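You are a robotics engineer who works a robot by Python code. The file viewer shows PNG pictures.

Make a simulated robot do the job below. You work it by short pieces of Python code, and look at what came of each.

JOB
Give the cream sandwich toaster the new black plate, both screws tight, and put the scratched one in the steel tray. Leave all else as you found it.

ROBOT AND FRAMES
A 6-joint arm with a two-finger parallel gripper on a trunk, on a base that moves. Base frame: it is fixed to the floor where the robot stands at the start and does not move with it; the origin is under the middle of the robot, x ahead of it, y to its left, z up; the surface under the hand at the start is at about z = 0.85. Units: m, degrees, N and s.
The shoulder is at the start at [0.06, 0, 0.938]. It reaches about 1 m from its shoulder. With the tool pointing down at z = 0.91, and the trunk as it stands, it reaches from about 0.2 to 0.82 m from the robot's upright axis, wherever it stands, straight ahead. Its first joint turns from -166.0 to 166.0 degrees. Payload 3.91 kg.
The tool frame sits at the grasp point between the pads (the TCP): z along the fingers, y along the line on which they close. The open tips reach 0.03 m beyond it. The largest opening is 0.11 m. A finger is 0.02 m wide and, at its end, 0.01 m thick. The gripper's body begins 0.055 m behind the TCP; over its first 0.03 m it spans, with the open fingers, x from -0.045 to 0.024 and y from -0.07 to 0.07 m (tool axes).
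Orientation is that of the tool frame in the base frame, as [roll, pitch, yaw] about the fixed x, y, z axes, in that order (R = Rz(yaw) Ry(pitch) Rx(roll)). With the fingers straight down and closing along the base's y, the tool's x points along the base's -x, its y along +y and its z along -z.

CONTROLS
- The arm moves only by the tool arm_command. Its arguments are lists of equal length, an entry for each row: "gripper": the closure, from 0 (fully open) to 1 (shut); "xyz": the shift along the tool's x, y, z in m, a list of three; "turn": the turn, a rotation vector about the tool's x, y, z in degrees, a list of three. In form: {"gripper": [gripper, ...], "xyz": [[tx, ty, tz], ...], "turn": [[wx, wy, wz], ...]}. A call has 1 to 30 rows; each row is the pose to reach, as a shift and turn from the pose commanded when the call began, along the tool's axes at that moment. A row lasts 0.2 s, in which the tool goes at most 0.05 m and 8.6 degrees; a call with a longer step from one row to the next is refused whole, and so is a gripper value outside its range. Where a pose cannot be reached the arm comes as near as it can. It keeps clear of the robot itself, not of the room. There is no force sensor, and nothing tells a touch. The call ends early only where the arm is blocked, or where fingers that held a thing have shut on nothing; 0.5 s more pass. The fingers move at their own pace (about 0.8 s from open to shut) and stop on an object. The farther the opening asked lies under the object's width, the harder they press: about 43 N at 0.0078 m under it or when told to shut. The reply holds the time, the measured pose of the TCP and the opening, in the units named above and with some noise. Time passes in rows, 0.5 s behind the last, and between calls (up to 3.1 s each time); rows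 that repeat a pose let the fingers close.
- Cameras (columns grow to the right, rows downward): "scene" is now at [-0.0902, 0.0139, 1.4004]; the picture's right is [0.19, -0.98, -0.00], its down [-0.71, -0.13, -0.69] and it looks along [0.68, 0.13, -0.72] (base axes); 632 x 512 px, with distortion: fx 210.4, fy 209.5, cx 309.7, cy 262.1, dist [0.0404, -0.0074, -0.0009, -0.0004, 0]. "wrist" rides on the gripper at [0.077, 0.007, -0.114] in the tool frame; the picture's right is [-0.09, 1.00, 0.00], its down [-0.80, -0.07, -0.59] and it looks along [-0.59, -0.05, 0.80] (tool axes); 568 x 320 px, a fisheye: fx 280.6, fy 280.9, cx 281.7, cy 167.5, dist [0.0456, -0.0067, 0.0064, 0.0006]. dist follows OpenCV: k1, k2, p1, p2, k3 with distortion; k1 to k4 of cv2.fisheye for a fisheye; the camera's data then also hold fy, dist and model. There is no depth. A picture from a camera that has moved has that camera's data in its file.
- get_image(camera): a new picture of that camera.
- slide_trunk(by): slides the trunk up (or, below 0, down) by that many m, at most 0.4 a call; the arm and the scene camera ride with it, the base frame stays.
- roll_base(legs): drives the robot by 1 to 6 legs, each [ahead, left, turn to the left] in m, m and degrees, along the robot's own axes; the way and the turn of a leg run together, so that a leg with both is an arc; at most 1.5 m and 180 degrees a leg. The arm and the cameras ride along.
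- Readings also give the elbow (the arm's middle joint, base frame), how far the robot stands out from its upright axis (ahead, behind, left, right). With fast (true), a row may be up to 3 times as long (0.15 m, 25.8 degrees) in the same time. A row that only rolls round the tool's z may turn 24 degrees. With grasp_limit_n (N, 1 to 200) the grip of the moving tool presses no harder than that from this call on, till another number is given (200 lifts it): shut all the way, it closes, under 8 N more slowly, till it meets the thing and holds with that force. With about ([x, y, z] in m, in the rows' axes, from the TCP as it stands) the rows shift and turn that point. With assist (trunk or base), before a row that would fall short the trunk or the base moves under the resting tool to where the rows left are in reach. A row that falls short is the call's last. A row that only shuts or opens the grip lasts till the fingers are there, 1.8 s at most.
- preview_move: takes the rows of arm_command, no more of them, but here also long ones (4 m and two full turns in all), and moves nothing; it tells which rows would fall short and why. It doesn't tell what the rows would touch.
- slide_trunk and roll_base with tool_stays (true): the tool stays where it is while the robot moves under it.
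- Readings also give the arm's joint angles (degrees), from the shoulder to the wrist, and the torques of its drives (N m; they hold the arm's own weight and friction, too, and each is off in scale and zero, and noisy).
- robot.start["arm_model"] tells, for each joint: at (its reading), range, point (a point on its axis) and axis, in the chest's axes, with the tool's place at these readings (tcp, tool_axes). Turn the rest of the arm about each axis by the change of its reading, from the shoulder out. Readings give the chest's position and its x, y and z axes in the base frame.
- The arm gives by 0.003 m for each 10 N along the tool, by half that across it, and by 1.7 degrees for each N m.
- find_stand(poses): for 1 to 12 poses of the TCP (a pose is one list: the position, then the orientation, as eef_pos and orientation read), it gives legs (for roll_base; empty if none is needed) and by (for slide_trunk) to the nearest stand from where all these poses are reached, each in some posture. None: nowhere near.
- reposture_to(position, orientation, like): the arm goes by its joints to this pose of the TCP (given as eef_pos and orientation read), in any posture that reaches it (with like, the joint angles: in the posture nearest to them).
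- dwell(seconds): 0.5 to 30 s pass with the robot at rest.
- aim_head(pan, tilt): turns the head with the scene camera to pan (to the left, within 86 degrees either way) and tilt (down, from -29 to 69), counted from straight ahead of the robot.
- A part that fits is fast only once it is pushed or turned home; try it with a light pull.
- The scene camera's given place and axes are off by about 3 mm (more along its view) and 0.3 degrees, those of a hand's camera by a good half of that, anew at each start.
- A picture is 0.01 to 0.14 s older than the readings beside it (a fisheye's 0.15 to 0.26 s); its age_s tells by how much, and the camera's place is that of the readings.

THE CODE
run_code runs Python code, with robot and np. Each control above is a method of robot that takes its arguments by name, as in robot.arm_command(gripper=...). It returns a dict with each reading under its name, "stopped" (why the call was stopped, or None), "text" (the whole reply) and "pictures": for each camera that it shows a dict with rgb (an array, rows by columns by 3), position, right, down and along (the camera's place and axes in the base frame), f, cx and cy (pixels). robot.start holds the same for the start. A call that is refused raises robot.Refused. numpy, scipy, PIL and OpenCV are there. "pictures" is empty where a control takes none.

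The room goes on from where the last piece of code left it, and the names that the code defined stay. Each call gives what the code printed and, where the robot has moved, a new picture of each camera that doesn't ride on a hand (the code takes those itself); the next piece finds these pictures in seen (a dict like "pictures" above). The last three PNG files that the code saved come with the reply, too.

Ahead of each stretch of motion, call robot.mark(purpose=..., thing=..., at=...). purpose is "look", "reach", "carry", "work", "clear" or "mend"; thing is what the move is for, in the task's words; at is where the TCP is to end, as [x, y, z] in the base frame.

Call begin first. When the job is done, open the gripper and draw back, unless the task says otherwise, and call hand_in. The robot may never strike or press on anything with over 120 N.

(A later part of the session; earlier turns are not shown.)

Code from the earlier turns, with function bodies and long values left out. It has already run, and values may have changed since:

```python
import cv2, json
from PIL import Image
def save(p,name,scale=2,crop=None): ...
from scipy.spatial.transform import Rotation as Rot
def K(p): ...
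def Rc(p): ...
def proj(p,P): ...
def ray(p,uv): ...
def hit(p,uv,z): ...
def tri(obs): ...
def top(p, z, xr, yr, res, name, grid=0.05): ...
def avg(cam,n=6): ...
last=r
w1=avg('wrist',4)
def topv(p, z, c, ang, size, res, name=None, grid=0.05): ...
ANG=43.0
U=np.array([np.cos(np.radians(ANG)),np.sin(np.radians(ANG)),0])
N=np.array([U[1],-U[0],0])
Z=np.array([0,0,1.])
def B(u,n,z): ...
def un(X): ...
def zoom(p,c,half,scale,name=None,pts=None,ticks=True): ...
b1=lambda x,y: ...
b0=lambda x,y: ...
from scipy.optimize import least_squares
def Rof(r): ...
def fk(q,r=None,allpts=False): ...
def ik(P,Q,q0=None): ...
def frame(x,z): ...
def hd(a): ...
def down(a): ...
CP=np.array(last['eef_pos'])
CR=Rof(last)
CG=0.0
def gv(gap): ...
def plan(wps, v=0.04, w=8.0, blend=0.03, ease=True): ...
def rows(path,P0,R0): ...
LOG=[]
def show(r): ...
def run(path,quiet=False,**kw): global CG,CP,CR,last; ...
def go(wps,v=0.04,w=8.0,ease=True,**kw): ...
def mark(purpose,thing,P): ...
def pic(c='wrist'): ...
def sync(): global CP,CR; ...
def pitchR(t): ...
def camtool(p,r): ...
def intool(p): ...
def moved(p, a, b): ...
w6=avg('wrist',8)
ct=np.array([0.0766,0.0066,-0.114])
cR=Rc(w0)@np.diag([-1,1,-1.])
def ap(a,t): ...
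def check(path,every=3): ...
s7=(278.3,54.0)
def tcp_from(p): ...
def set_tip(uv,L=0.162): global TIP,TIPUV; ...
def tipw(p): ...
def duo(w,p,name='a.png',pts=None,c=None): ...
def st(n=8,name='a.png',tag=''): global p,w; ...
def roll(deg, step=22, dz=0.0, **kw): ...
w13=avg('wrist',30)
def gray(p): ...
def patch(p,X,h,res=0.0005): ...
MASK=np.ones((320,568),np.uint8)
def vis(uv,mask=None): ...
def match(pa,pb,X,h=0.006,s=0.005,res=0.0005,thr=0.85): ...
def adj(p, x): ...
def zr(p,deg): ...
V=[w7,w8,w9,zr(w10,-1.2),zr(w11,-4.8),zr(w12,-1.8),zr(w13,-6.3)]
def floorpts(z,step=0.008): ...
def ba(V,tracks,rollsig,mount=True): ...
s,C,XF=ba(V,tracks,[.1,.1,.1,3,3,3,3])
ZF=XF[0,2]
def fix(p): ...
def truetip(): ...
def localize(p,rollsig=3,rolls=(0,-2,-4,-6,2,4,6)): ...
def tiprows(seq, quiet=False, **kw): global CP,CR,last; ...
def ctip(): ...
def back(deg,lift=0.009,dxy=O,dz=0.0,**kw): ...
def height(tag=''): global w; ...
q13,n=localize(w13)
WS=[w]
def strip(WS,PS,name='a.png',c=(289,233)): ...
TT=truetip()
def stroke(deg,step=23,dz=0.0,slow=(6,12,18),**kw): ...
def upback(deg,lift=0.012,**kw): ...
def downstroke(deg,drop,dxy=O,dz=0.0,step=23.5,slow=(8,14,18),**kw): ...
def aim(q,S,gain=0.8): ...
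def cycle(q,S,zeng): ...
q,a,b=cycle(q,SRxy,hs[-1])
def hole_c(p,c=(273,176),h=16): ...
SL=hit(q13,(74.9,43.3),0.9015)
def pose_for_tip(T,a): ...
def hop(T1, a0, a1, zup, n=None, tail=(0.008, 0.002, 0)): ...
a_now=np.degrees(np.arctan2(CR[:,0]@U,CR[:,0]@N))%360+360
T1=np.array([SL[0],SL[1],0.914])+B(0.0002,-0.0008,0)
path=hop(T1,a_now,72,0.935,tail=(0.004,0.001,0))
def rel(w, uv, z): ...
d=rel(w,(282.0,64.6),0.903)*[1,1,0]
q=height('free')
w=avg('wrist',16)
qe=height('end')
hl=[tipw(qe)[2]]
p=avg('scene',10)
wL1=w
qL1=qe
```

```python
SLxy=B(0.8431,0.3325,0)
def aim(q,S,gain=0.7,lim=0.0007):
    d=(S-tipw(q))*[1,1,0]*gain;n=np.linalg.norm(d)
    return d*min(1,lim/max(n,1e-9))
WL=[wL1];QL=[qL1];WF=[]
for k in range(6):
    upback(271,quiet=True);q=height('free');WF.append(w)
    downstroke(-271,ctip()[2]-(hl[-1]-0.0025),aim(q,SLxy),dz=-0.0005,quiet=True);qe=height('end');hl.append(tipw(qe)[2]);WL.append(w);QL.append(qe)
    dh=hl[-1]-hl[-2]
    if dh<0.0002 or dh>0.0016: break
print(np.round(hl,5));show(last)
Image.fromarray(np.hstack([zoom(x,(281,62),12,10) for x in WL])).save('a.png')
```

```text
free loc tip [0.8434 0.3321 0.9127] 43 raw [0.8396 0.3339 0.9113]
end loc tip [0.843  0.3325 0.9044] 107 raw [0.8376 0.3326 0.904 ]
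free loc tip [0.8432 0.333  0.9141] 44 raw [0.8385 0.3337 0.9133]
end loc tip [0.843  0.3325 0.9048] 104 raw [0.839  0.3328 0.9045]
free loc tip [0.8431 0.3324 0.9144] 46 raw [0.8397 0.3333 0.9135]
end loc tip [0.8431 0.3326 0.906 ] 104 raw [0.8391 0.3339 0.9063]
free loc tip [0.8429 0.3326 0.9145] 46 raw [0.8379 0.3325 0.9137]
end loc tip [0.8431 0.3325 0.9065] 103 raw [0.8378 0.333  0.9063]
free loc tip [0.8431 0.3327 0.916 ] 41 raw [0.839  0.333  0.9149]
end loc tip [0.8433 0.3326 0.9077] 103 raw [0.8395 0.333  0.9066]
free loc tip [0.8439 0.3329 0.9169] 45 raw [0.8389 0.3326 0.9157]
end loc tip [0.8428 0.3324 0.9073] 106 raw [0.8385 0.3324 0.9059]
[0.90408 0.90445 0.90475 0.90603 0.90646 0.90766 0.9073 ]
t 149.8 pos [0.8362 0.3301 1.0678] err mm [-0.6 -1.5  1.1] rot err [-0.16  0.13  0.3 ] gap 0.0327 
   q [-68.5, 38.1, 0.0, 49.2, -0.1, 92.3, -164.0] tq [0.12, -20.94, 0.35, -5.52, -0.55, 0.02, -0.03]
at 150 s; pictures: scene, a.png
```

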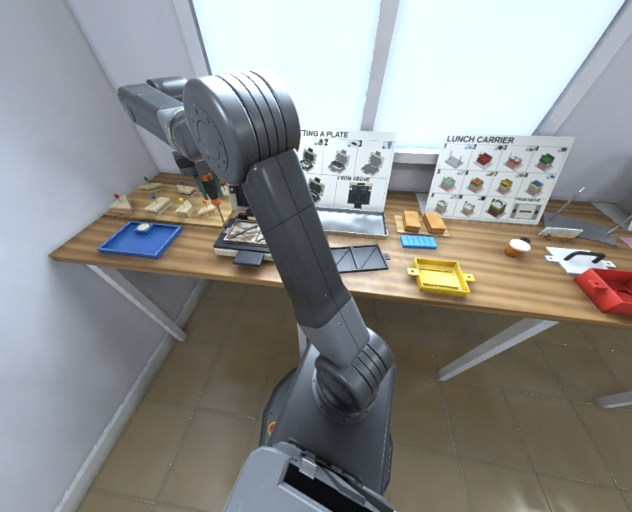

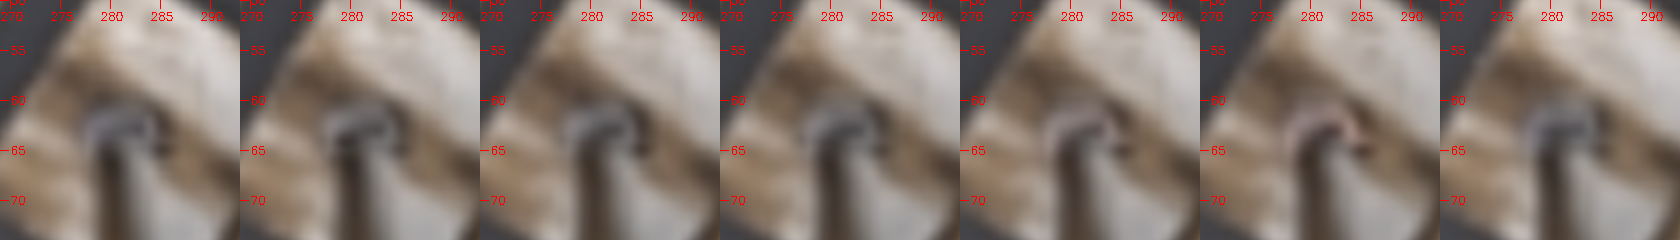

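```python
def relpose(qa,wb,pts,win=13):
    ga=cv2.cvtColor(np.ascontiguousarray(qa['rgb']),cv2.COLOR_RGB2GRAY);gb=cv2.cvtColor(np.ascontiguousarray(wb['rgb']),cv2.COLOR_RGB2GRAY)
    def hp(g):
        g=g.astype(np.float32);return np.clip(128+1.5*(g-cv2.GaussianBlur(g,(0,0),5)),0,255).astype(np.uint8)
    uv=proj(qa,pts);m=cv2.erode(MASK,np.ones((win+8,win+8),np.uint8))
    ok=np.array([vis(x,m) for x in uv]);uv=uv[ok];X=np.array(pts)[ok]
    u2,stt,err=cv2.calcOpticalFlowPyrLK(hp(ga),hp(gb),uv.astype(np.float32),None,winSize=(win,win),maxLevel=1,criteria=(3,50,0.001))
    ok=stt.ravel()>0;X=X[ok];u2=u2[ok]
    q=dict(qa);q['rgb']=wb['rgb'];q.pop('g',None)
    s=least_squares(lambda x:((proj(adj(q,x),X)-u2)/0.1).ravel(),np.zeros(6),loss='soft_l1',x_scale=1e-3)
    return adj(q,s.x),len(X),np.median(np.abs(s.fun))*0.1
pts=np.array([B(u,n,0.901) for u in np.arange(0.62,0.84,0.008) for n in np.arange(0.278,0.395,0.008)])
for x in WL:
    q2,n,e=relpose(QL[0],x,pts);print(np.round(tipw(q2)[2],5),n,round(e,3))
i0=len(LOG)-13
for P,R,r in LOG[i0::2]: print(round((P+R@TT)[2],4),r['eef_pos'][2],r['joint torques'],r['joint angles'])
c=proj(QL[0],B(0.6102,0.3358,0.902))
Wm=dict(WL[-1]);Wm['rgb']=avg('wrist',30)['rgb']
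Image.fromarray(np.hstack([zoom(Wm,c,14,22,pts=proj(QL[-1],[B(0.6102,0.3358,z) for z in(0.899,0.902,0.905,0.908,0.911)])),zoom(Wm,c,14,22)])).save('a.png')
Image.fromarray(np.hstack([zoom(x,(281,62),10,14) for x in WF])).save('b.png')
```

```text
0.90408 265 0.0
0.90472 265 0.085
0.90548 265 0.043
0.90578 265 0.058
0.90649 265 0.048
0.90709 265 0.051
0.90784 265 0.121
0.8997 1.065 [-0.21, -18.66, 0.17, -4.75, -0.58, -0.19, -0.06] [-68.2, 38.6, 0.0, 48.9, 0.4, 92.6, -164.3]
0.9011 1.0661 [-0.08, -20.31, 0.29, -4.94, -0.78, -0.36, -0.04] [-68.3, 38.4, 0.0, 49.1, 0.2, 92.4, -163.8]
0.9014 1.0662 [0.18, -20.56, 0.27, -4.99, -0.28, -0.16, -0.09] [-68.6, 38.5, 0.0, 49.0, -0.3, 92.6, -163.6]
0.9018 1.0656 [-0.6, -19.75, 0.24, -5.55, -0.86, -0.24, -0.08] [-68.4, 38.5, 0.0, 48.7, 0.1, 92.8, -163.7]
0.903 1.0677 [0.12, -19.73, 0.31, -5.65, -0.69, -0.19, -0.06] [-68.3, 38.4, 0.0, 48.7, 0.1, 92.8, -164.0]
0.9035 1.0668 [-0.68, -19.52, 0.22, -5.66, -0.95, -0.18, -0.07] [-68.3, 38.4, 0.0, 48.7, 0.2, 92.7, -163.7]
0.9047 1.0678 [0.12, -20.94, 0.35, -5.52, -0.55, 0.02, -0.03] [-68.5, 38.1, 0.0, 49.2, -0.1, 92.3, -164.0]
at 150 s; pictures: a.png, b.png
```

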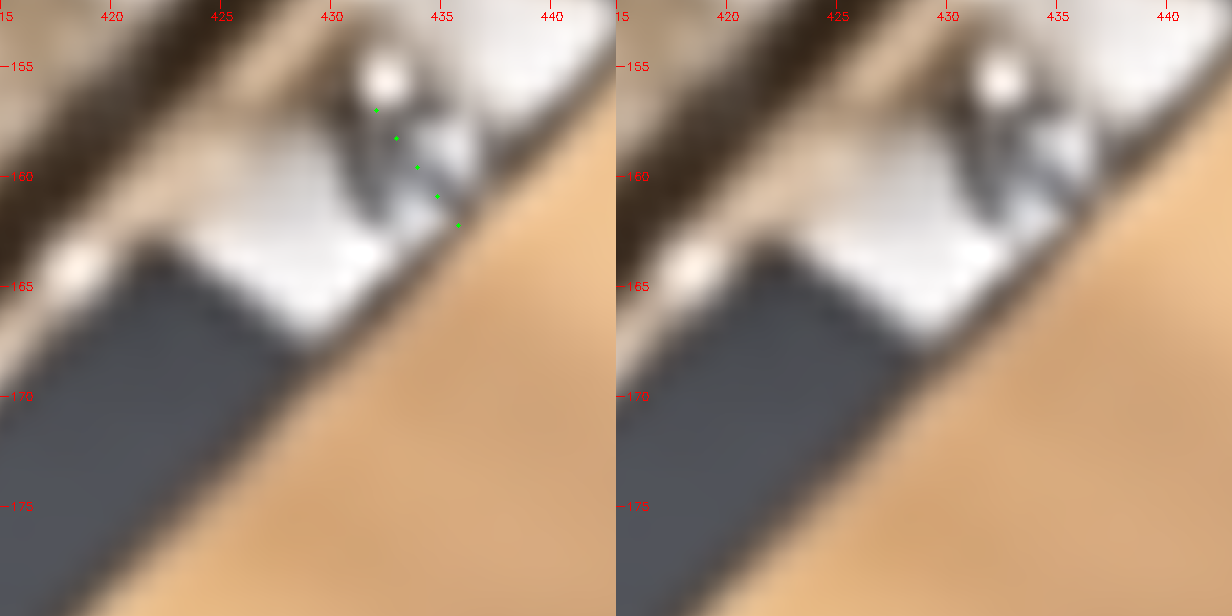

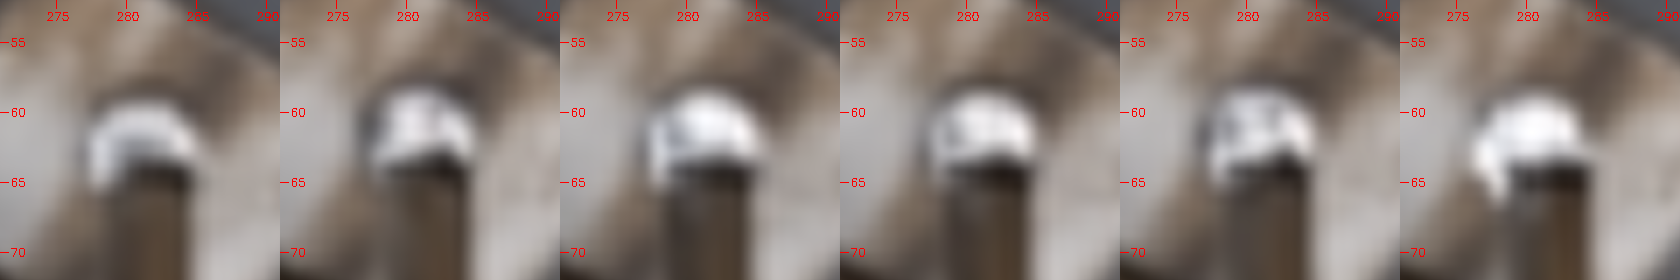

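```python
for x in [w13]+WS+[a[0]]:
    q2,n,e=relpose(q13,x,pts);print(un(tipw(q2)),n,round(e,3))
qb,_=localize(WS[0])
for x in [w13]+WS+[a[0]]:
    q2,n,e=relpose(qb,x,pts);print(un(tipw(q2)),n,round(e,3))
for P,R,r in LOG:
    if r['joint angles'][6]<-160: print(r['time_s'],round((P+R@TT)[2],4),r['eef_pos'][2],round(fk(r['joint angles'],r)[0][2],4),r['joint torques'])
```

```text
[0.6098 0.336  0.9038] 324 0.0
[0.6094 0.3324 0.9098] 324 1.952
[0.6093 0.3313 0.9124] 324 2.532
[0.6091 0.3378 0.9083] 324 0.083
[0.6085 0.3324 0.9162] 324 3.234
[0.6097 0.3342 0.9091] 324 0.817
[0.6108 0.3362 0.897 ] 302 1.475
[0.6099 0.3359 0.9044] 302 0.0
[0.6099 0.3357 0.9049] 302 0.045
[0.6092 0.3379 0.9088] 302 0.068
[0.6101 0.3356 0.9063] 302 0.055
[0.6099 0.3357 0.9073] 302 0.047
35.0 0.8997 1.0649 1.0656 [0.33, -11.3, 0.13, -4.94, -0.75, -0.67, -0.08]
42.2 0.8997 1.0655 1.0658 [-0.57, -11.38, 0.23, -3.75, -0.7, -1.09, -0.05]
49.7 0.9004 1.0657 1.0666 [-0.3, -11.35, 0.22, -5.2, -0.73, -0.83, -0.06]
57.1 0.9011 1.07 1.0698 [-0.68, -8.43, 0.22, -2.59, -0.11, -0.29, 0.01]
67.2 0.9031 1.0675 1.0673 [-0.46, -12.94, 0.38, -4.79, -0.92, -0.55, -0.01]
74.5 0.9042 1.0674 1.0684 [-0.01, -12.81, 0.26, -6.0, -0.88, -0.13, -0.09]
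81.8 0.9035 1.0689 1.0679 [-0.18, -11.24, 0.23, -4.32, -0.63, -0.28, -0.08]
89.1 0.9048 1.0677 1.0689 [0.29, -13.94, 0.24, -5.45, -0.79, -0.3, -0.04]
96.3 0.9038 1.0686 1.0685 [0.21, -12.04, 0.28, -5.31, -0.75, -0.19, -0.07]
106.5 0.8997 1.065 1.0648 [-0.21, -18.66, 0.17, -4.75, -0.58, -0.19, -0.06]
113.7 0.9011 1.0661 1.0658 [-0.08, -20.31, 0.29, -4.94, -0.78, -0.36, -0.04]
120.9 0.9014 1.0662 1.0659 [0.18, -20.56, 0.27, -4.99, -0.28, -0.16, -0.09]
128.0 0.9018 1.0656 1.0674 [-0.6, -19.75, 0.24, -5.55, -0.86, -0.24, -0.08]
135.4 0.903 1.0677 1.0684 [0.12, -19.73, 0.31, -5.65, -0.69, -0.19, -0.06]
142.6 0.9035 1.0668 1.0681 [-0.68, -19.52, 0.22, -5.66, -0.95, -0.18, -0.07]
149.8 0.9047 1.0678 1.0683 [0.12, -20.94, 0.35, -5.52, -0.55, 0.02, -0.03]
at 150 s; pictures: none, as the robot has not moved
```

```python
hl=[tipw(relpose(QL[0],x,pts)[0])[2] for x in WL]
upback(271,quiet=True);q=height('free');WF.append(w);pf=avg('scene',8)
downstroke(-271,ctip()[2]-(hl[-1]-0.0028),aim(q,SLxy),dz=-0.0005);qe=height('end');WL.append(w);QL.append(qe)
hl.append(tipw(relpose(QL[0],w,pts)[0])[2]);print(np.round(hl,5))
q6=relpose(QL[0],WL[6],pts)[0];print([round(tipw(relpose(q6,x,pts)[0])[2],5) for x in WL])
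strip([WF[-2],WF[-1],w],[pf,pf,avg('scene',8)],c=(226,228))
```

```text
free loc tip [0.8425 0.3321 0.9177] 39 raw [0.8382 0.3327 0.9175]
t 157.0 pos [0.8365 0.332  1.068 ] err mm [-0.7  0.1  1.4] rot err [0.2  0.09 0.1 ] gap 0.0327 
   q [-68.3, 38.3, 0.0, 48.7, 0.2, 92.8, -164.1] tq [0.23, -21.64, 0.3, -5.7, -0.74, -0.25, 0.03]  
end loc tip [0.8429 0.3324 0.9074] 105 raw [0.8375 0.3332 0.9073]
[0.90408 0.90472 0.90548 0.90578 0.90649 0.90709 0.90784 0.90778]
[np.float64(0.90431), np.float64(0.90465), np.float64(0.90565), np.float64(0.90591), np.float64(0.90657), np.float64(0.90705), np.float64(0.90784), np.float64(0.90786)]
at 157 s; pictures: scene, a.png
```

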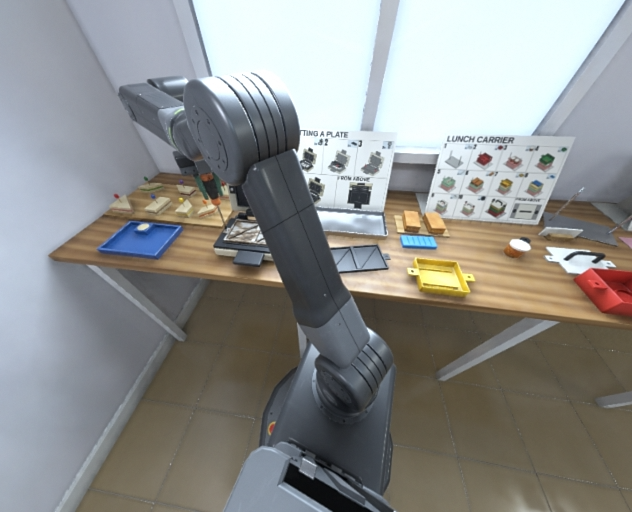

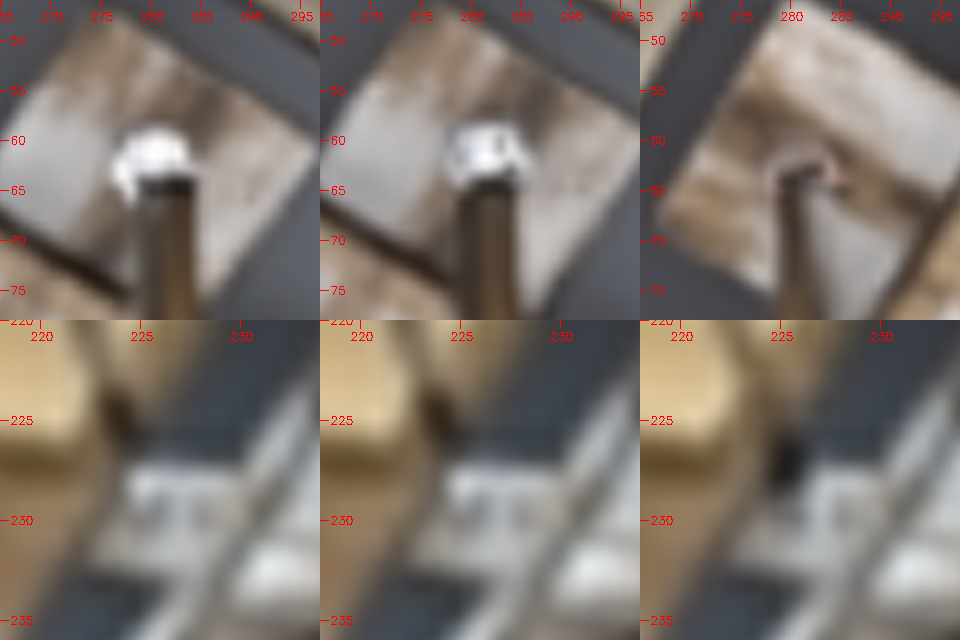

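```python
qq=fix(WL[-1]);topv(qq,0.851,B(0.96,0.28,0),ANG,(0.4,0.3),0.0004,'a.png',0.02)
mark('clear','left screw',CP+0.025*Z)
tiprows([(0.003*Z,0),(0.006*Z,0),(0.011*Z,0),(0.02*Z,0),(0.028*Z,0)]);q=height('free');p=avg('scene',10);duo(w,p,'b.png');wLup=w;qLup=q
E2=B(0.96,0.209,0.8665)
path=plan([(B(0.89,0.31,1.10),ap(25,15),None),(B(0.95,0.25,1.02),ap(5,45),None),(B(0.96,0.21,0.90),ap(0,83),None),(E2,ap(0,86),None)],v=[0.04,0.04,0.04,0.012])
check(path,2);print(robot.preview_move(**rows(path,CP,CR))['text'])
```

```text
t 158.4 pos [0.8349 0.332  1.0944] err mm [-2.3  0.  -0.2] rot err [ 0.2   0.09 -0.  ] gap 0.0327 
   q [-68.2, 38.1, 0.0, 45.1, 0.2, 96.7, -164.0] tq [-0.7, -24.28, 0.35, -7.33, -1.03, -0.17, -0.01]  
free loc tip [0.8428 0.3337 0.9338] 105 raw [0.8378 0.3332 0.9321]
0 [ -69.1   37.7    0.    45.7   -0.6   95.  -161.8] 0.0 tip [0.845  0.3334 0.9332]
2 [ -73.9   35.8    0.    50.    -6.4   84.6 -147.8] 0.0 tip [0.8909 0.3438 0.9388]
4 [ -80.7   34.5    0.    59.8  -19.4   70.9 -127.9] 0.0 tip [0.9266 0.3551 0.9282]
6 [ -87.3   36.5    0.    69.2  -38.    62.5 -102. ] 0.0 tip [0.9491 0.3624 0.9121]
8 [-92.   41.2   0.   76.6 -58.5  61.5 -76. ] 0.0 tip [0.9603 0.3694 0.899 ]
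10 [-94.6  48.2   0.   83.  -78.3  67.  -53.7] 0.0 tip [0.9608 0.3758 0.8875]
12 [-96.3  57.3   0.   83.9 -89.7  78.1 -39.4] 0.0 tip [0.9602 0.3726 0.8792]
14 [-96.6  61.9   0.   83.3 -92.7  82.1 -34.7] 0.0 tip [0.96   0.3707 0.8638]
16 [-96.5  63.5   0.   83.  -93.4  83.  -33.3] 0.0 tip [0.96   0.3706 0.8552]
every row is in reach
at 158 s; pictures: scene, a.png, b.png
```

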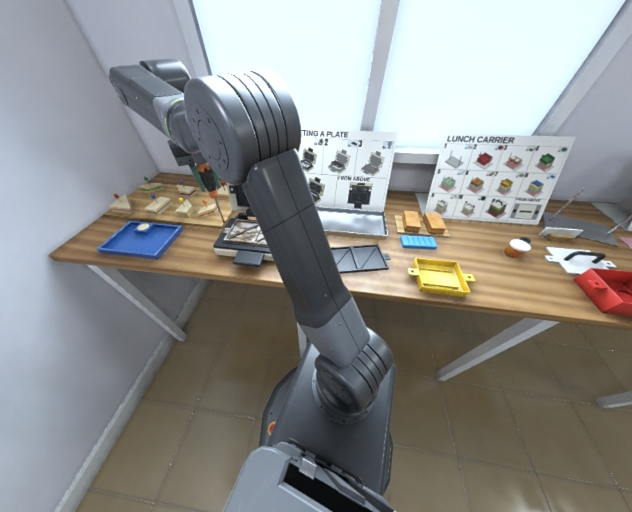

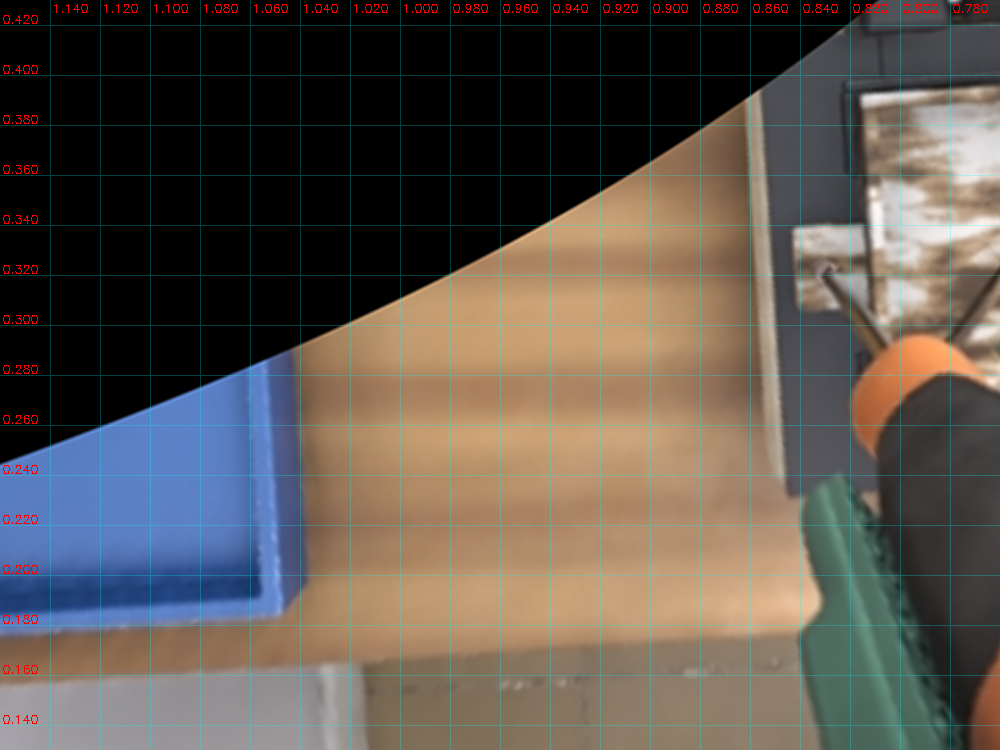

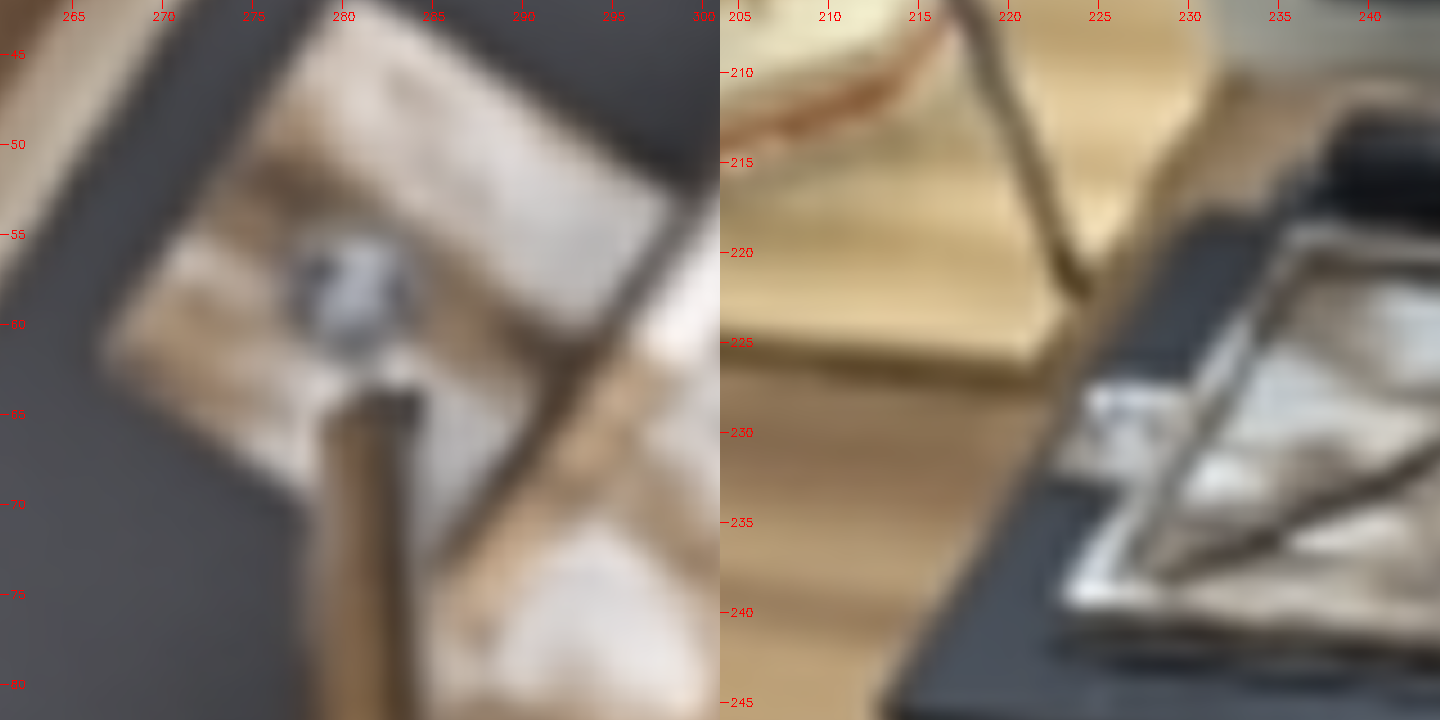

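```python
qq=fix(wLup);topv(qq,0.851,B(0.96,0.28,0),ANG,(0.4,0.3),0.0004,'a.png',0.02)
g=patch(qq,B(0.95,0.18,0.851),0.02)[0].mean(1);ne=0.16+0.0005*(np.argmax(np.diff(g))+.5);print('edge',ne)
assert abs(ne-0.182)<0.006
E2=B(0.95,ne+0.026,0.8667)
path=plan([(B(0.89,0.31,1.10),ap(25,15),None),(B(0.942,0.25,1.02),ap(5,45),None),(E2+0.032*Z,ap(0,83),None),(E2,ap(0,86),None)],v=[0.04,0.04,0.04,0.01])
mark('carry','screwdriver to the bench edge',E2)
run(path);wE=avg('wrist',6);save(wE,'b.png');print(un(tcp_from(wE)[0]))
```

```text
edge 0.17675000000000002
t 162.6 pos [0.9488 0.2019 0.8674] err mm [-1.2 -0.8  0.7] rot err [ 0.2  -0.01  0.  ] gap 0.0327 
   q [-97.0, 62.5, 0.0, 85.6, -93.2, 83.1, -31.8] tq [-0.3, -27.18, 0.21, -2.81, -0.64, 1.0, -0.07]  
[0.9494 0.2038 0.8677]
at 163 s; pictures: scene, a.png, b.png
```

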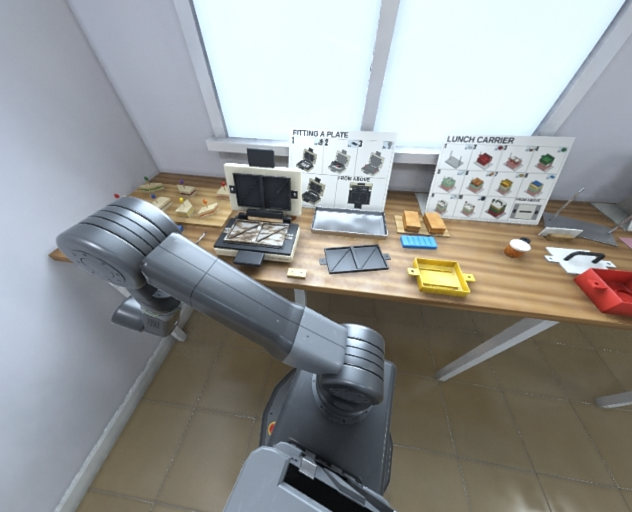

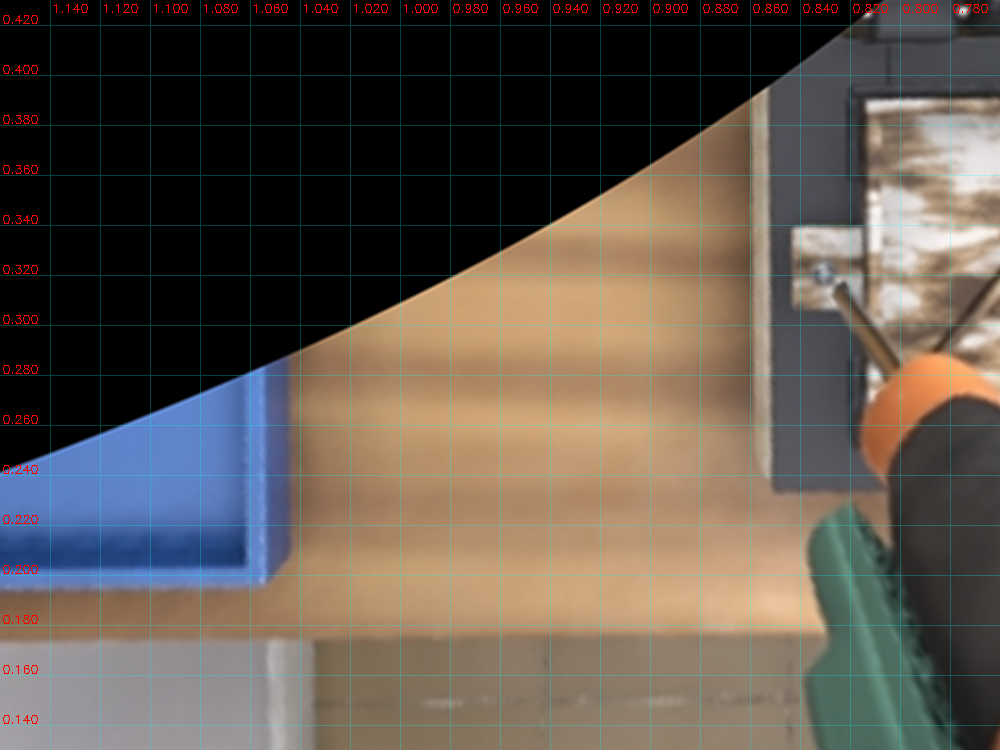

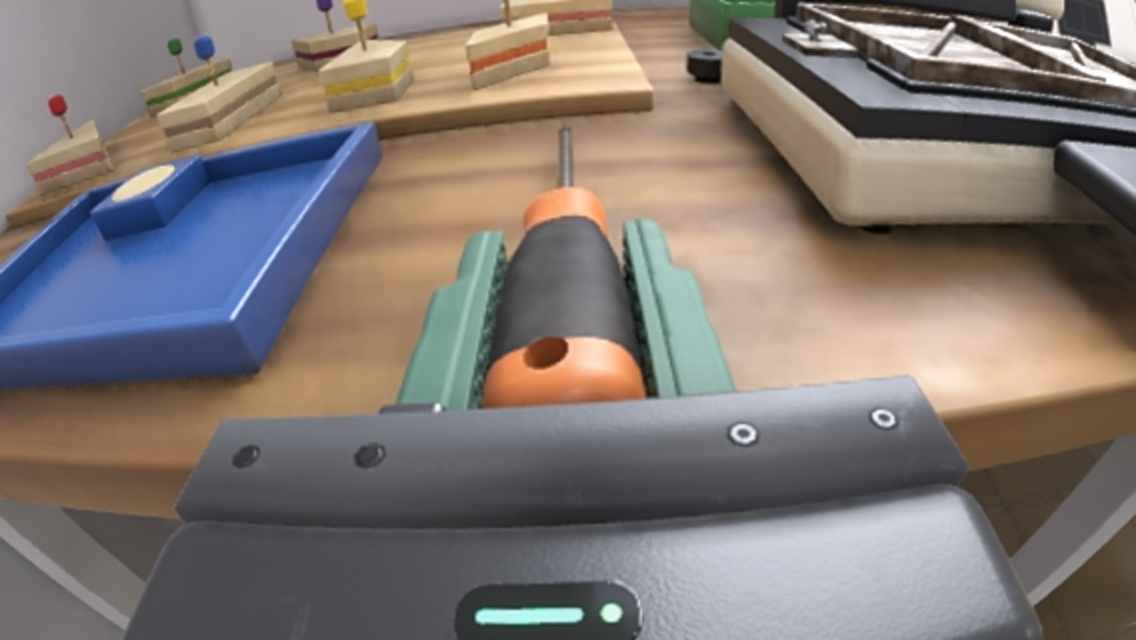

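```python
mark('clear','screwdriver',E2)
E2=E2-0.0007*Z
run([(E2,CR,gv(0.046))]);wE=avg('wrist',25);qE=fix(wE)
save(wE,'b.png');zoom(wE,(408,19),(24,19),22,'a.png');
```

```text
t 163.5 pos [0.9475 0.2044 0.8656] err mm [-2.5  1.7 -0.4] rot err [ 0.1  -0.09  0.  ] gap 0.0468 
   q [-96.9, 62.7, 0.0, 85.5, -93.3, 83.1, -31.8] tq [-0.7, -25.93, 0.23, -2.87, -0.57, 0.95, -0.01]  
a.png origin 384 0 scale 22
at 164 s; pictures: scene, b.png, a.png
```

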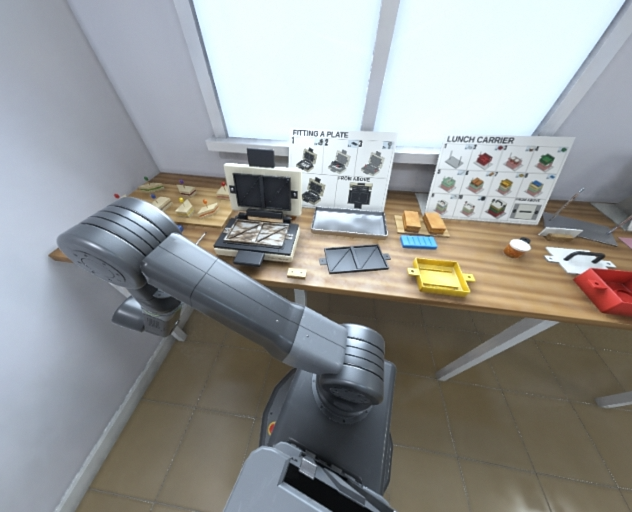

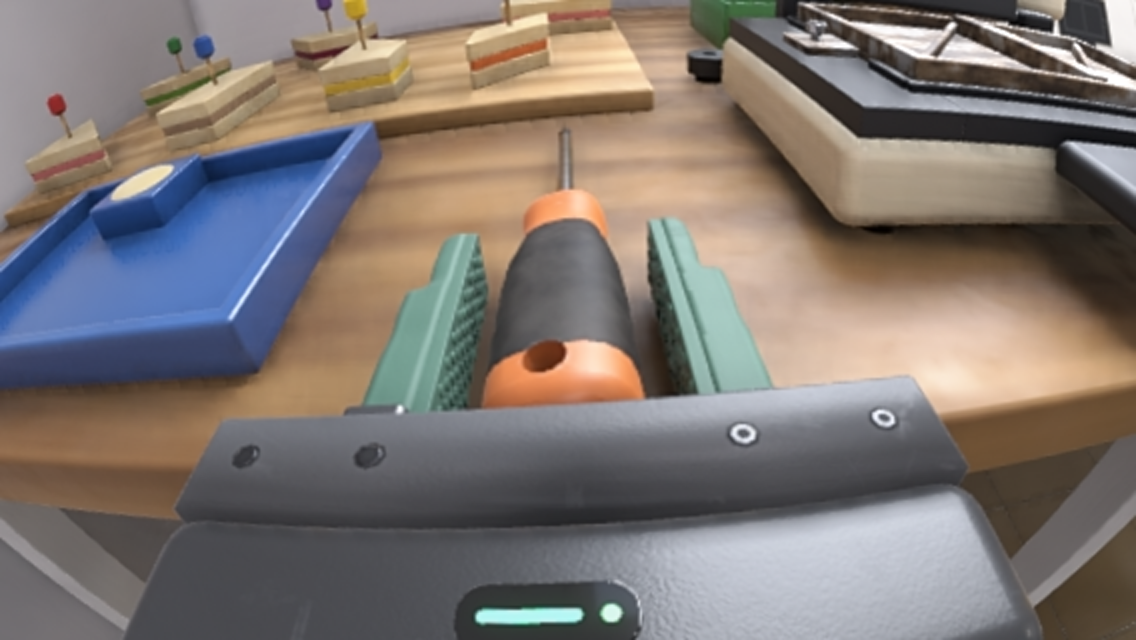

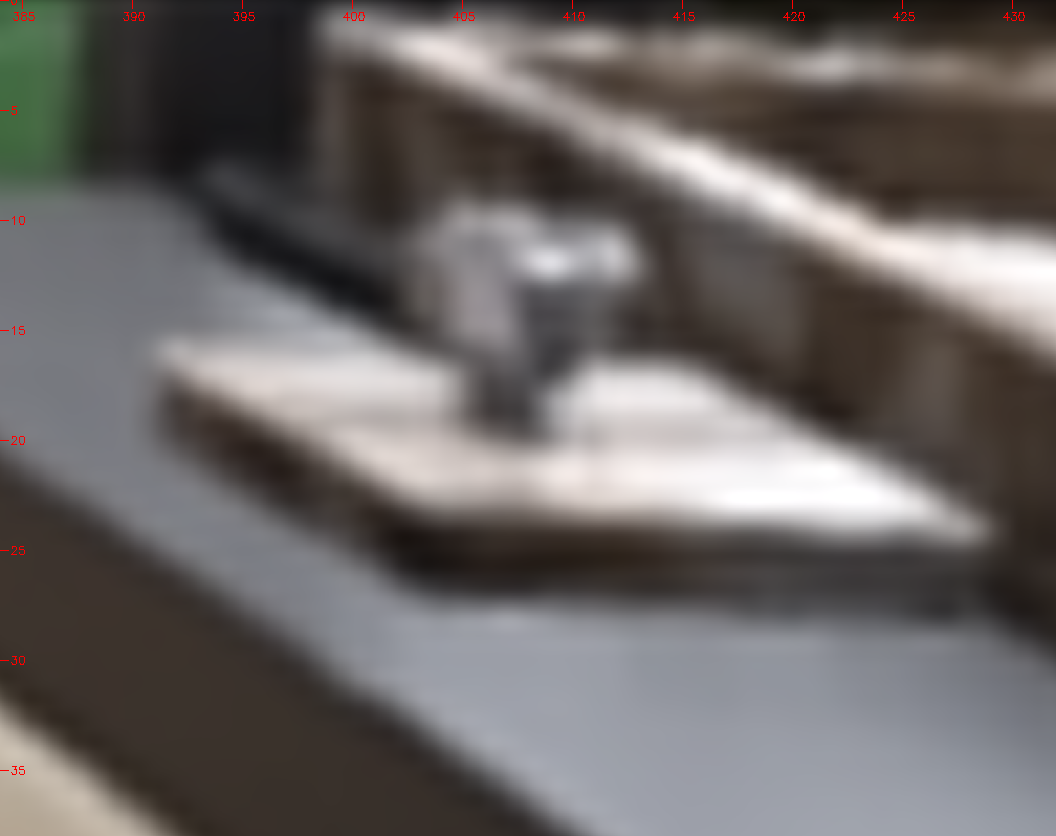

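```python
qU=fix(wLup)
X,e=tri([(qE,(408.2,10.8)),(qU,(280.5,58.4))]);print('head top',un(X),e)
def zat(q,uv,X):
    v=ray(q,uv);t=((X-q['position'])[:2]@v[:2])/(v[:2]@v[:2]);return un(q['position']+t*v)
print('tab at shank',zat(qE,(407,19.3),X),'head under',zat(qE,(407.6,15),X))
for nm,a_,b_ in (('tab FL top',(403.3,23.2),(266.2,62.0)),('tab BL top',(391,16.2),(279.3,41.0))):
    Y,e=tri([(qE,a_),(qU,b_)]);print(nm,un(Y),e)
    if nm=='tab FL top': print(zat(qE,(402.8,27.3),Y))
print('head w',np.linalg.norm(zat(qE,(403.2,12),X)-zat(qE,(412.8,13),X)))
def blob(p,uv,r=4,dark=True):
    g=gray(p);c=np.array(uv,float)
    for it in range(5):
        a=np.arange(-r*1.5,r*1.5+.01,0.25);xx,yy=np.meshgrid(a,a);v=cv2.remap(g,(c[0]+xx).astype(np.float32),(c[1]+yy).astype(np.float32),cv2.INTER_CUBIC)
        rr=np.hypot(xx,yy);bg=np.median(v[(rr>r*1.1)&(rr<r*1.5)]);d=(bg-v) if dark else (v-bg)
        d=np.clip((d/d[rr<=r].max()-0.15)/0.3,0,1)*(rr<=r*1.1)
        c=c+[(d*xx).sum()/d.sum(),(d*yy).sum()/d.sum()]
    return c
ob=[(C[i],blob(C[i],proj(C[i],B(0.577,0.2135,0.863)))) for i in(0,1,2,3,5)]
H1,e=tri(ob);print('hole1',un(H1),e)
H2=hit(C[3],blob(C[3],proj(C[3],B(0.548,0.2135,0.863))),H1[2]);print(un(H2))
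Image.fromarray(np.hstack([topv(C[i],H1[2],B(0.565,0.215,0),ANG,(0.09,0.07),0.0002,None,0.01) for i in(0,3,5)])).save('a.png')
zoom(wE,(283,130),(70,35),10,'b.png');
```

```text
head top [0.8388 0.3338 0.9118] [array([-0.16,  0.01]), array([0.07, 0.11])]
tab at shank [0.8391 0.3339 0.9042] head under [0.8389 0.3338 0.9081]
tab FL top [0.8484 0.32   0.9036] [array([-0.2 ,  0.01]), array([0.09, 0.12])]
[0.8483 0.32   0.9001]
tab BL top [0.8493 0.3474 0.9039] [array([-0.41,  0.02]), array([0.21, 0.28])]
head w 0.008194510357550396
hole1 [0.5767 0.2083 0.8555] [array([0.29, 0.19]), array([0.2 , 0.06]), array([-0.  ,  0.08]), array([ 0.18, -0.53]), array([0.36, 0.18])]
[0.5455 0.2089 0.8555]
b.png origin 213 95 scale 10
at 164 s; pictures: a.png, b.png
```

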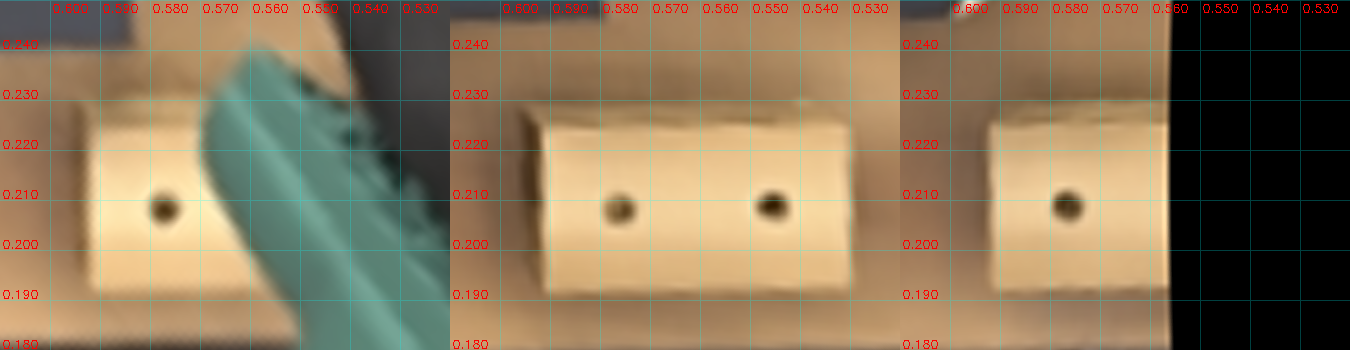

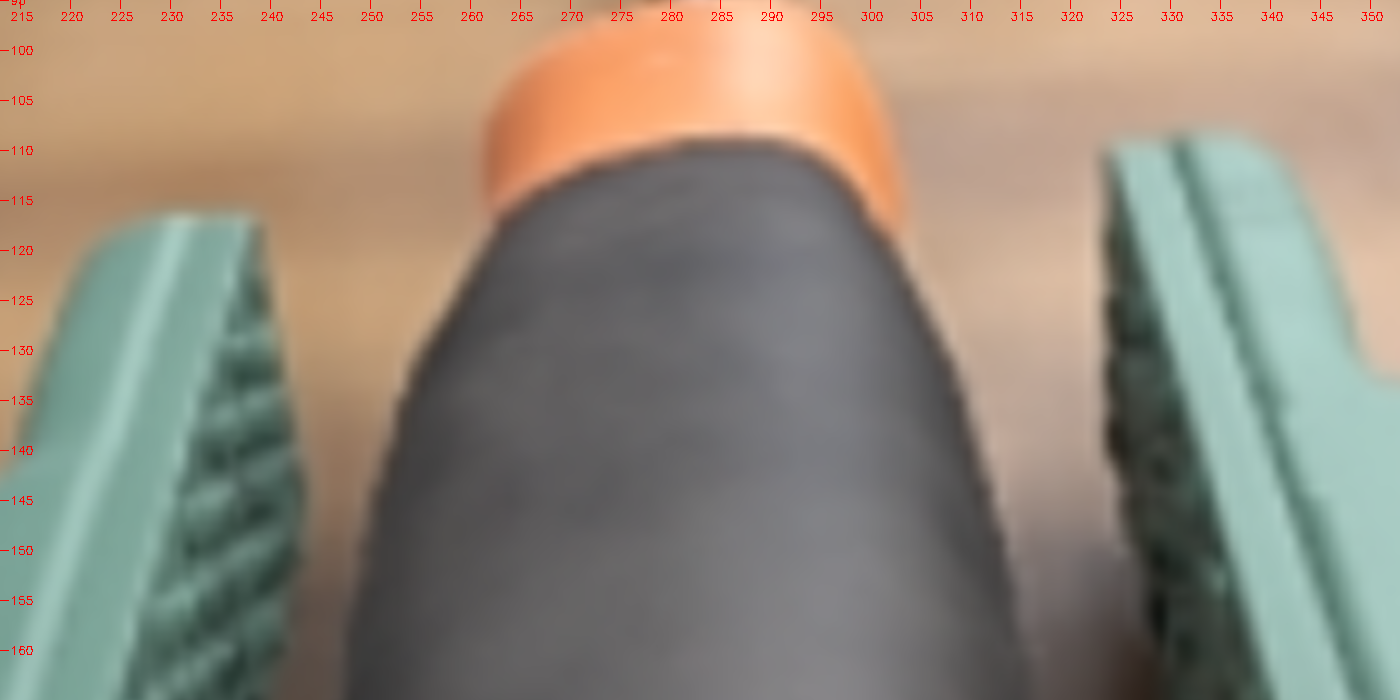

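```python
import time
def rollto(wraw,qloc):
    d=Rot.from_matrix(Rc(qloc).T@Rc(fix(wraw))).as_rotvec(degrees=True)[2];return zr(wraw,d)
extra=[WL[0],WL[3],WL[7],WF[1],WF[4],wLup]
eloc=[localize(x)[0] for x in extra]
V2=V+[rollto(x,y) for x,y in zip(extra,eloc)]+[wE];Vm=list(C)+eloc
tr2=[]
for X in floorpts(ZF):
    refs=[i for i in (2,6,4,3,12) if vis(patch(Vm[i],X,0.008,0.002)[1])]
    if not refs: continue
    i=refs[0];t=[(i,proj(Vm[i],X))]
    for j in range(len(Vm)):
        if j!=i:
            m=match(Vm[i],Vm[j],X)
            if m is not None: t.append((j,m))
    if len(t)>2: tr2.append((X,t))
tr2=tr2[::2];nf=len(tr2)
tr2.append((H1,[(i,blob(C[i],proj(C[i],H1))) for i in(0,1,2,3,5)]))
tr2+=[(B(.8388,.3338,.9118),[(13,(408.2,10.8)),(12,(280.5,58.4))]),(B(.8484,.32,.9036),[(13,(403.3,23.2)),(12,(266.2,62.0))]),(B(.8493,.3474,.9039),[(13,(391,16.2)),(12,(279.3,41.0))])]
def ba2(V,tracks,nf,rollsig):
    nv=len(V);X0=np.array([X for X,t in tracks])
    obs=[(np.array([k for k,(X,t) in enumerate(tracks) for j,uv in t if j==i]),np.array([uv for X,t in tracks for j,uv in t if j==i])) for i in range(nv)]
    def cams(x):
        out=[]
        for i in range(nv):
            q=adj(V[i],x[6*i:6*i+6]);R=Rc(q).T@cR;m=x[6*nv:6*nv+6]
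            M=R@Rot.from_rotvec(m[3:]).as_matrix()@R.T
            q['position']=q['position']+R@m[:3]
            for k in('right','down','along'):q[k]=M@q[k]
            out.append(q)
        return out
    def pts(x): return X0+np.r_[np.c_[x[6*nv+7:6*nv+7+2*nf].reshape(-1,2),np.full(nf,x[6*nv+6])],x[6*nv+7+2*nf:].reshape(-1,3)]
    def f(x):
        C=cams(x);X=pts(x);r=[((proj(C[i],X[k])-uv)/0.3).ravel() for i,(k,uv) in enumerate(obs) if len(k)]
        r+=[x[6*i:6*i+6]/np.r_[[0.0006]*3,np.radians([0.1,0.1,rollsig[i]])] for i in range(nv)]
        r.append(x[6*nv:6*nv+6]/np.r_[[0.0015]*3,np.radians([.17]*3)])
        return np.concatenate(r)
    s=least_squares(f,np.zeros(6*nv+7+2*nf+3*(len(X0)-nf)),loss='soft_l1',f_scale=2,x_scale=1e-3,max_nfev=15)
    return s,cams(s.x),pts(s.x)
t0=time.time();s2,C2,X2=ba2(V2,tr2,nf,[.1,.1,.1]+[3]*9+[.1,.1]);nv=len(V2)
cov=np.linalg.inv(s2.jac.T@s2.jac);sd=np.sqrt(np.diag(cov))
print(time.time()-t0,'rms',np.sqrt(np.mean(s2.fun**2)),'floor',X2[0,2],'mount',np.round(s2.x[6*nv:6*nv+3]*1000,2),np.round(np.degrees(s2.x[6*nv+3:6*nv+6]),2),'sd',np.round(sd[6*nv:6*nv+7]*1000,2))
print(un(X2[nf:]))
for i in range(nv): print(np.round(un(s2.x[6*i:6*i+3])*1000,2),np.round(np.degrees(s2.x[6*i+3:6*i+6]),2),un(tipw(C2[i])))
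Image.fromarray(np.hstack([zoom(w1,(185,135),22,14),zoom(w1,(385,120),22,14)])).save('a.png')
```

```text
2.7858219146728516 rms 0.37464460374519243 floor 0.9039956733189386 mount [-0.37 -0.75 -0.03] [-0.08  0.02  0.06] sd [0.49 0.44 1.43 1.26 1.46 1.84 1.6 ]
[[0.5775 0.2106 0.8614]
 [0.8386 0.3334 0.9105]
 [0.8482 0.3195 0.9023]
 [0.8491 0.347  0.9026]]
[ 1.3 -0.1 -0.1] [ 0.06 -0.07  0.02] [0.6071 0.3372 0.9436]
[0.3 0.  0.1] [ 0.01 -0.01  0.02] [0.6089 0.3358 0.9103]
[0.6 0.2 0.3] [ 0.04 -0.02 -0.01] [0.6086 0.3352 0.9032]
[-1.  -0.3 -0.3] [-0.03  0.02  0.42] [0.6089 0.3364 0.9027]
[0.1 0.6 0.4] [-0.04 -0.05  0.62] [0.6097 0.3372 0.903 ]
[-0.4 -0.1 -0. ] [-0.    0.03 -0.21] [0.6117 0.3357 0.903 ]
[-1.  -0.4 -0.6] [-0.09  0.14  0.68] [0.6096 0.3346 0.9038]
[-0.8  0.1 -0.2] [-0.05 -0.04 -0.07] [0.838  0.3318 0.9037]
[-0.5 -0.8 -0.6] [ 0.06  0.   -0.08] [0.8381 0.332  0.9058]
[ 0.9 -0.4 -0.3] [ 0.04 -0.05 -0.08] [0.8379 0.3318 0.9071]
[ 0.2 -0.   0.2] [-0.01  0.02 -0.09] [0.8375 0.3344 0.9136]
[-0.2  0.3  0.5] [-0.06  0.04 -0.08] [0.8375 0.3341 0.9155]
[0.6 0.7 0.4] [-0.05 -0.02 -0.06] [0.8376 0.333  0.9326]
[-0.1 -0.1  0.1] [-0. -0. -0.] [0.9511 0.3662 0.8537]
at 164 s; pictures: a.png
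```

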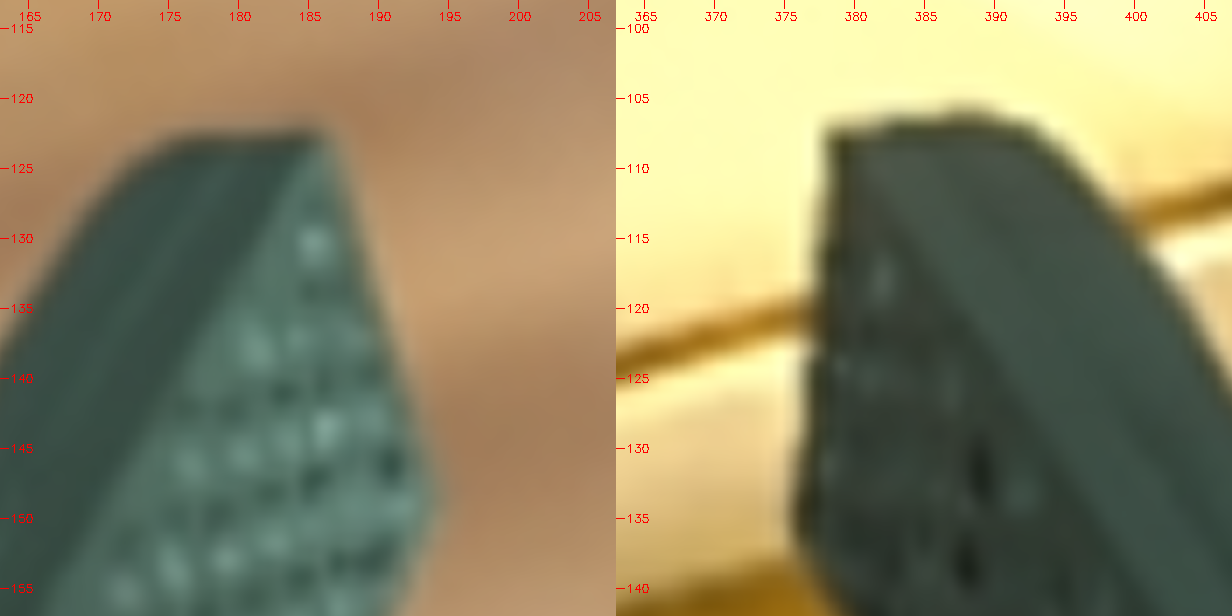

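```python
MNT=s2.x[6*nv:6*nv+6].copy();REF=[C2[2],C2[4],C2[6],C2[3],C2[12],C2[10]];ZF=X2[0,2]
def toolcam():
    M=Rot.from_rotvec(MNT[3:]).as_matrix();q=dict(w6);q.update(position=ct+MNT[:3],right=M@cR[0],down=M@cR[1],along=M@cR[2]);return q
TC=toolcam()
for gap,l,r in((0.11,(186.3,122.3),(377.9,107.0)),(0.11,(194.4,149.5),(375.6,136.3)),(0.0468,(238.5,116.3),(323.2,109.3))):
    f=lambda x:(proj(TC,[[x[0],x[1]-gap/2,x[2]],[x[0],x[1]+gap/2,x[2]]])-[l,r]).ravel()
    ss=least_squares(f,[0,0,0.03]);print(np.round(ss.x*1000,2),np.round(ss.fun,2))
H1=X2[nf];H2=hit(C2[3],blob(C2[3],proj(C2[3],B(0.547,0.211,H1[2]))),H1[2]);print(un(H1),un(H2))
print(un(hit(C2[0],s7,0.906)),truetip())
```

```text
[ 9.66 -0.31 27.26] [-0.   -0.03  0.    0.03]
[-9.22 -0.11 26.92] [ 0.02  0.2  -0.01 -0.2 ]
[10.6  -0.28 25.85] [-0.01 -0.11  0.01  0.11]
[0.5775 0.2106 0.8614] [0.5471 0.2112 0.8614]
[0.6105 0.336  0.906 ] [-0.00037234 -0.00118177  0.1620068 ]
at 164 s; pictures: none, as the robot has not moved
```

```python
SL=B(0.8386,0.333,0.9108);SR=B(0.6098,0.3358,0.9108)
T=B(0.8412,0.3324,0.952)
path=plan([(E2+B(0,-0.003,0.035),ap(0,80),None),(B(0.91,0.26,0.96),ap(-30,42),gv(0.035)),(B(0.845,0.328,0.972),ap(-86,3),gv(0.022)),(T,down(-90),None)],v=[0.025,0.04,0.04,0.012],w=8.3)
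check(path,4)
mark('reach','left screw',T)
run(path)
def look(n=12):
    global w,q
    w=avg('wrist',n);q=fix(w);P,R=tcp_from(w)
    print('tcp',un(P),'act-cmd',np.round(1000*un(P-CP),1),'rot',np.round(un(Rot.from_matrix(R@CR.T).as_rotvec(degrees=True)),2));return w
wa1=look();save(w,'b.png');zoom(w,(282,118),(45,32),14,'a.png',pts=[proj(q,SL)]);
```

```text
0 [-97.1  61.5   0.   85.7 -92.4  82.3 -32.8] 0.0 tip [0.95   0.3636 0.858 ]
4 [-95.6  51.8   0.   79.1 -68.4  75.9 -48.2] 0.0 tip [0.9058 0.3679 0.8555]
8 [-88.3  48.3   0.   63.8 -39.   83.1 -61.5] 0.0 tip [0.8524 0.3531 0.8364]
12 [-79.8  46.    0.   58.2 -20.4  85.2 -50.2] 0.0 tip [0.8315 0.3372 0.8164]
16 [-70.4  42.9   0.   57.7  -3.1  82.  -38.2] 0.0 tip [0.8358 0.3291 0.8073]
19 [-68.4  42.5   0.   60.6   0.1  76.8 -34.9] 0.0 tip [0.8412 0.3324 0.79  ]
t 168.6 pos [0.8412 0.3312 0.9524] err mm [ 0.  -1.2  0.4] rot err [ 0.1  0.1 -0.1] gap 0.0235 
   q [-68.6, 42.5, 0.0, 60.6, 0.1, 76.7, -34.6] tq [-0.37, -24.52, 0.3, -6.27, -1.03, -0.08, -0.01]  
tcp [0.8411 0.3331 0.952 ] act-cmd [-0.1  0.7  0. ] rot [-0.07  0.1  -0.16]
a.png origin 237 86 scale 14
at 169 s; pictures: scene, b.png, a.png
```

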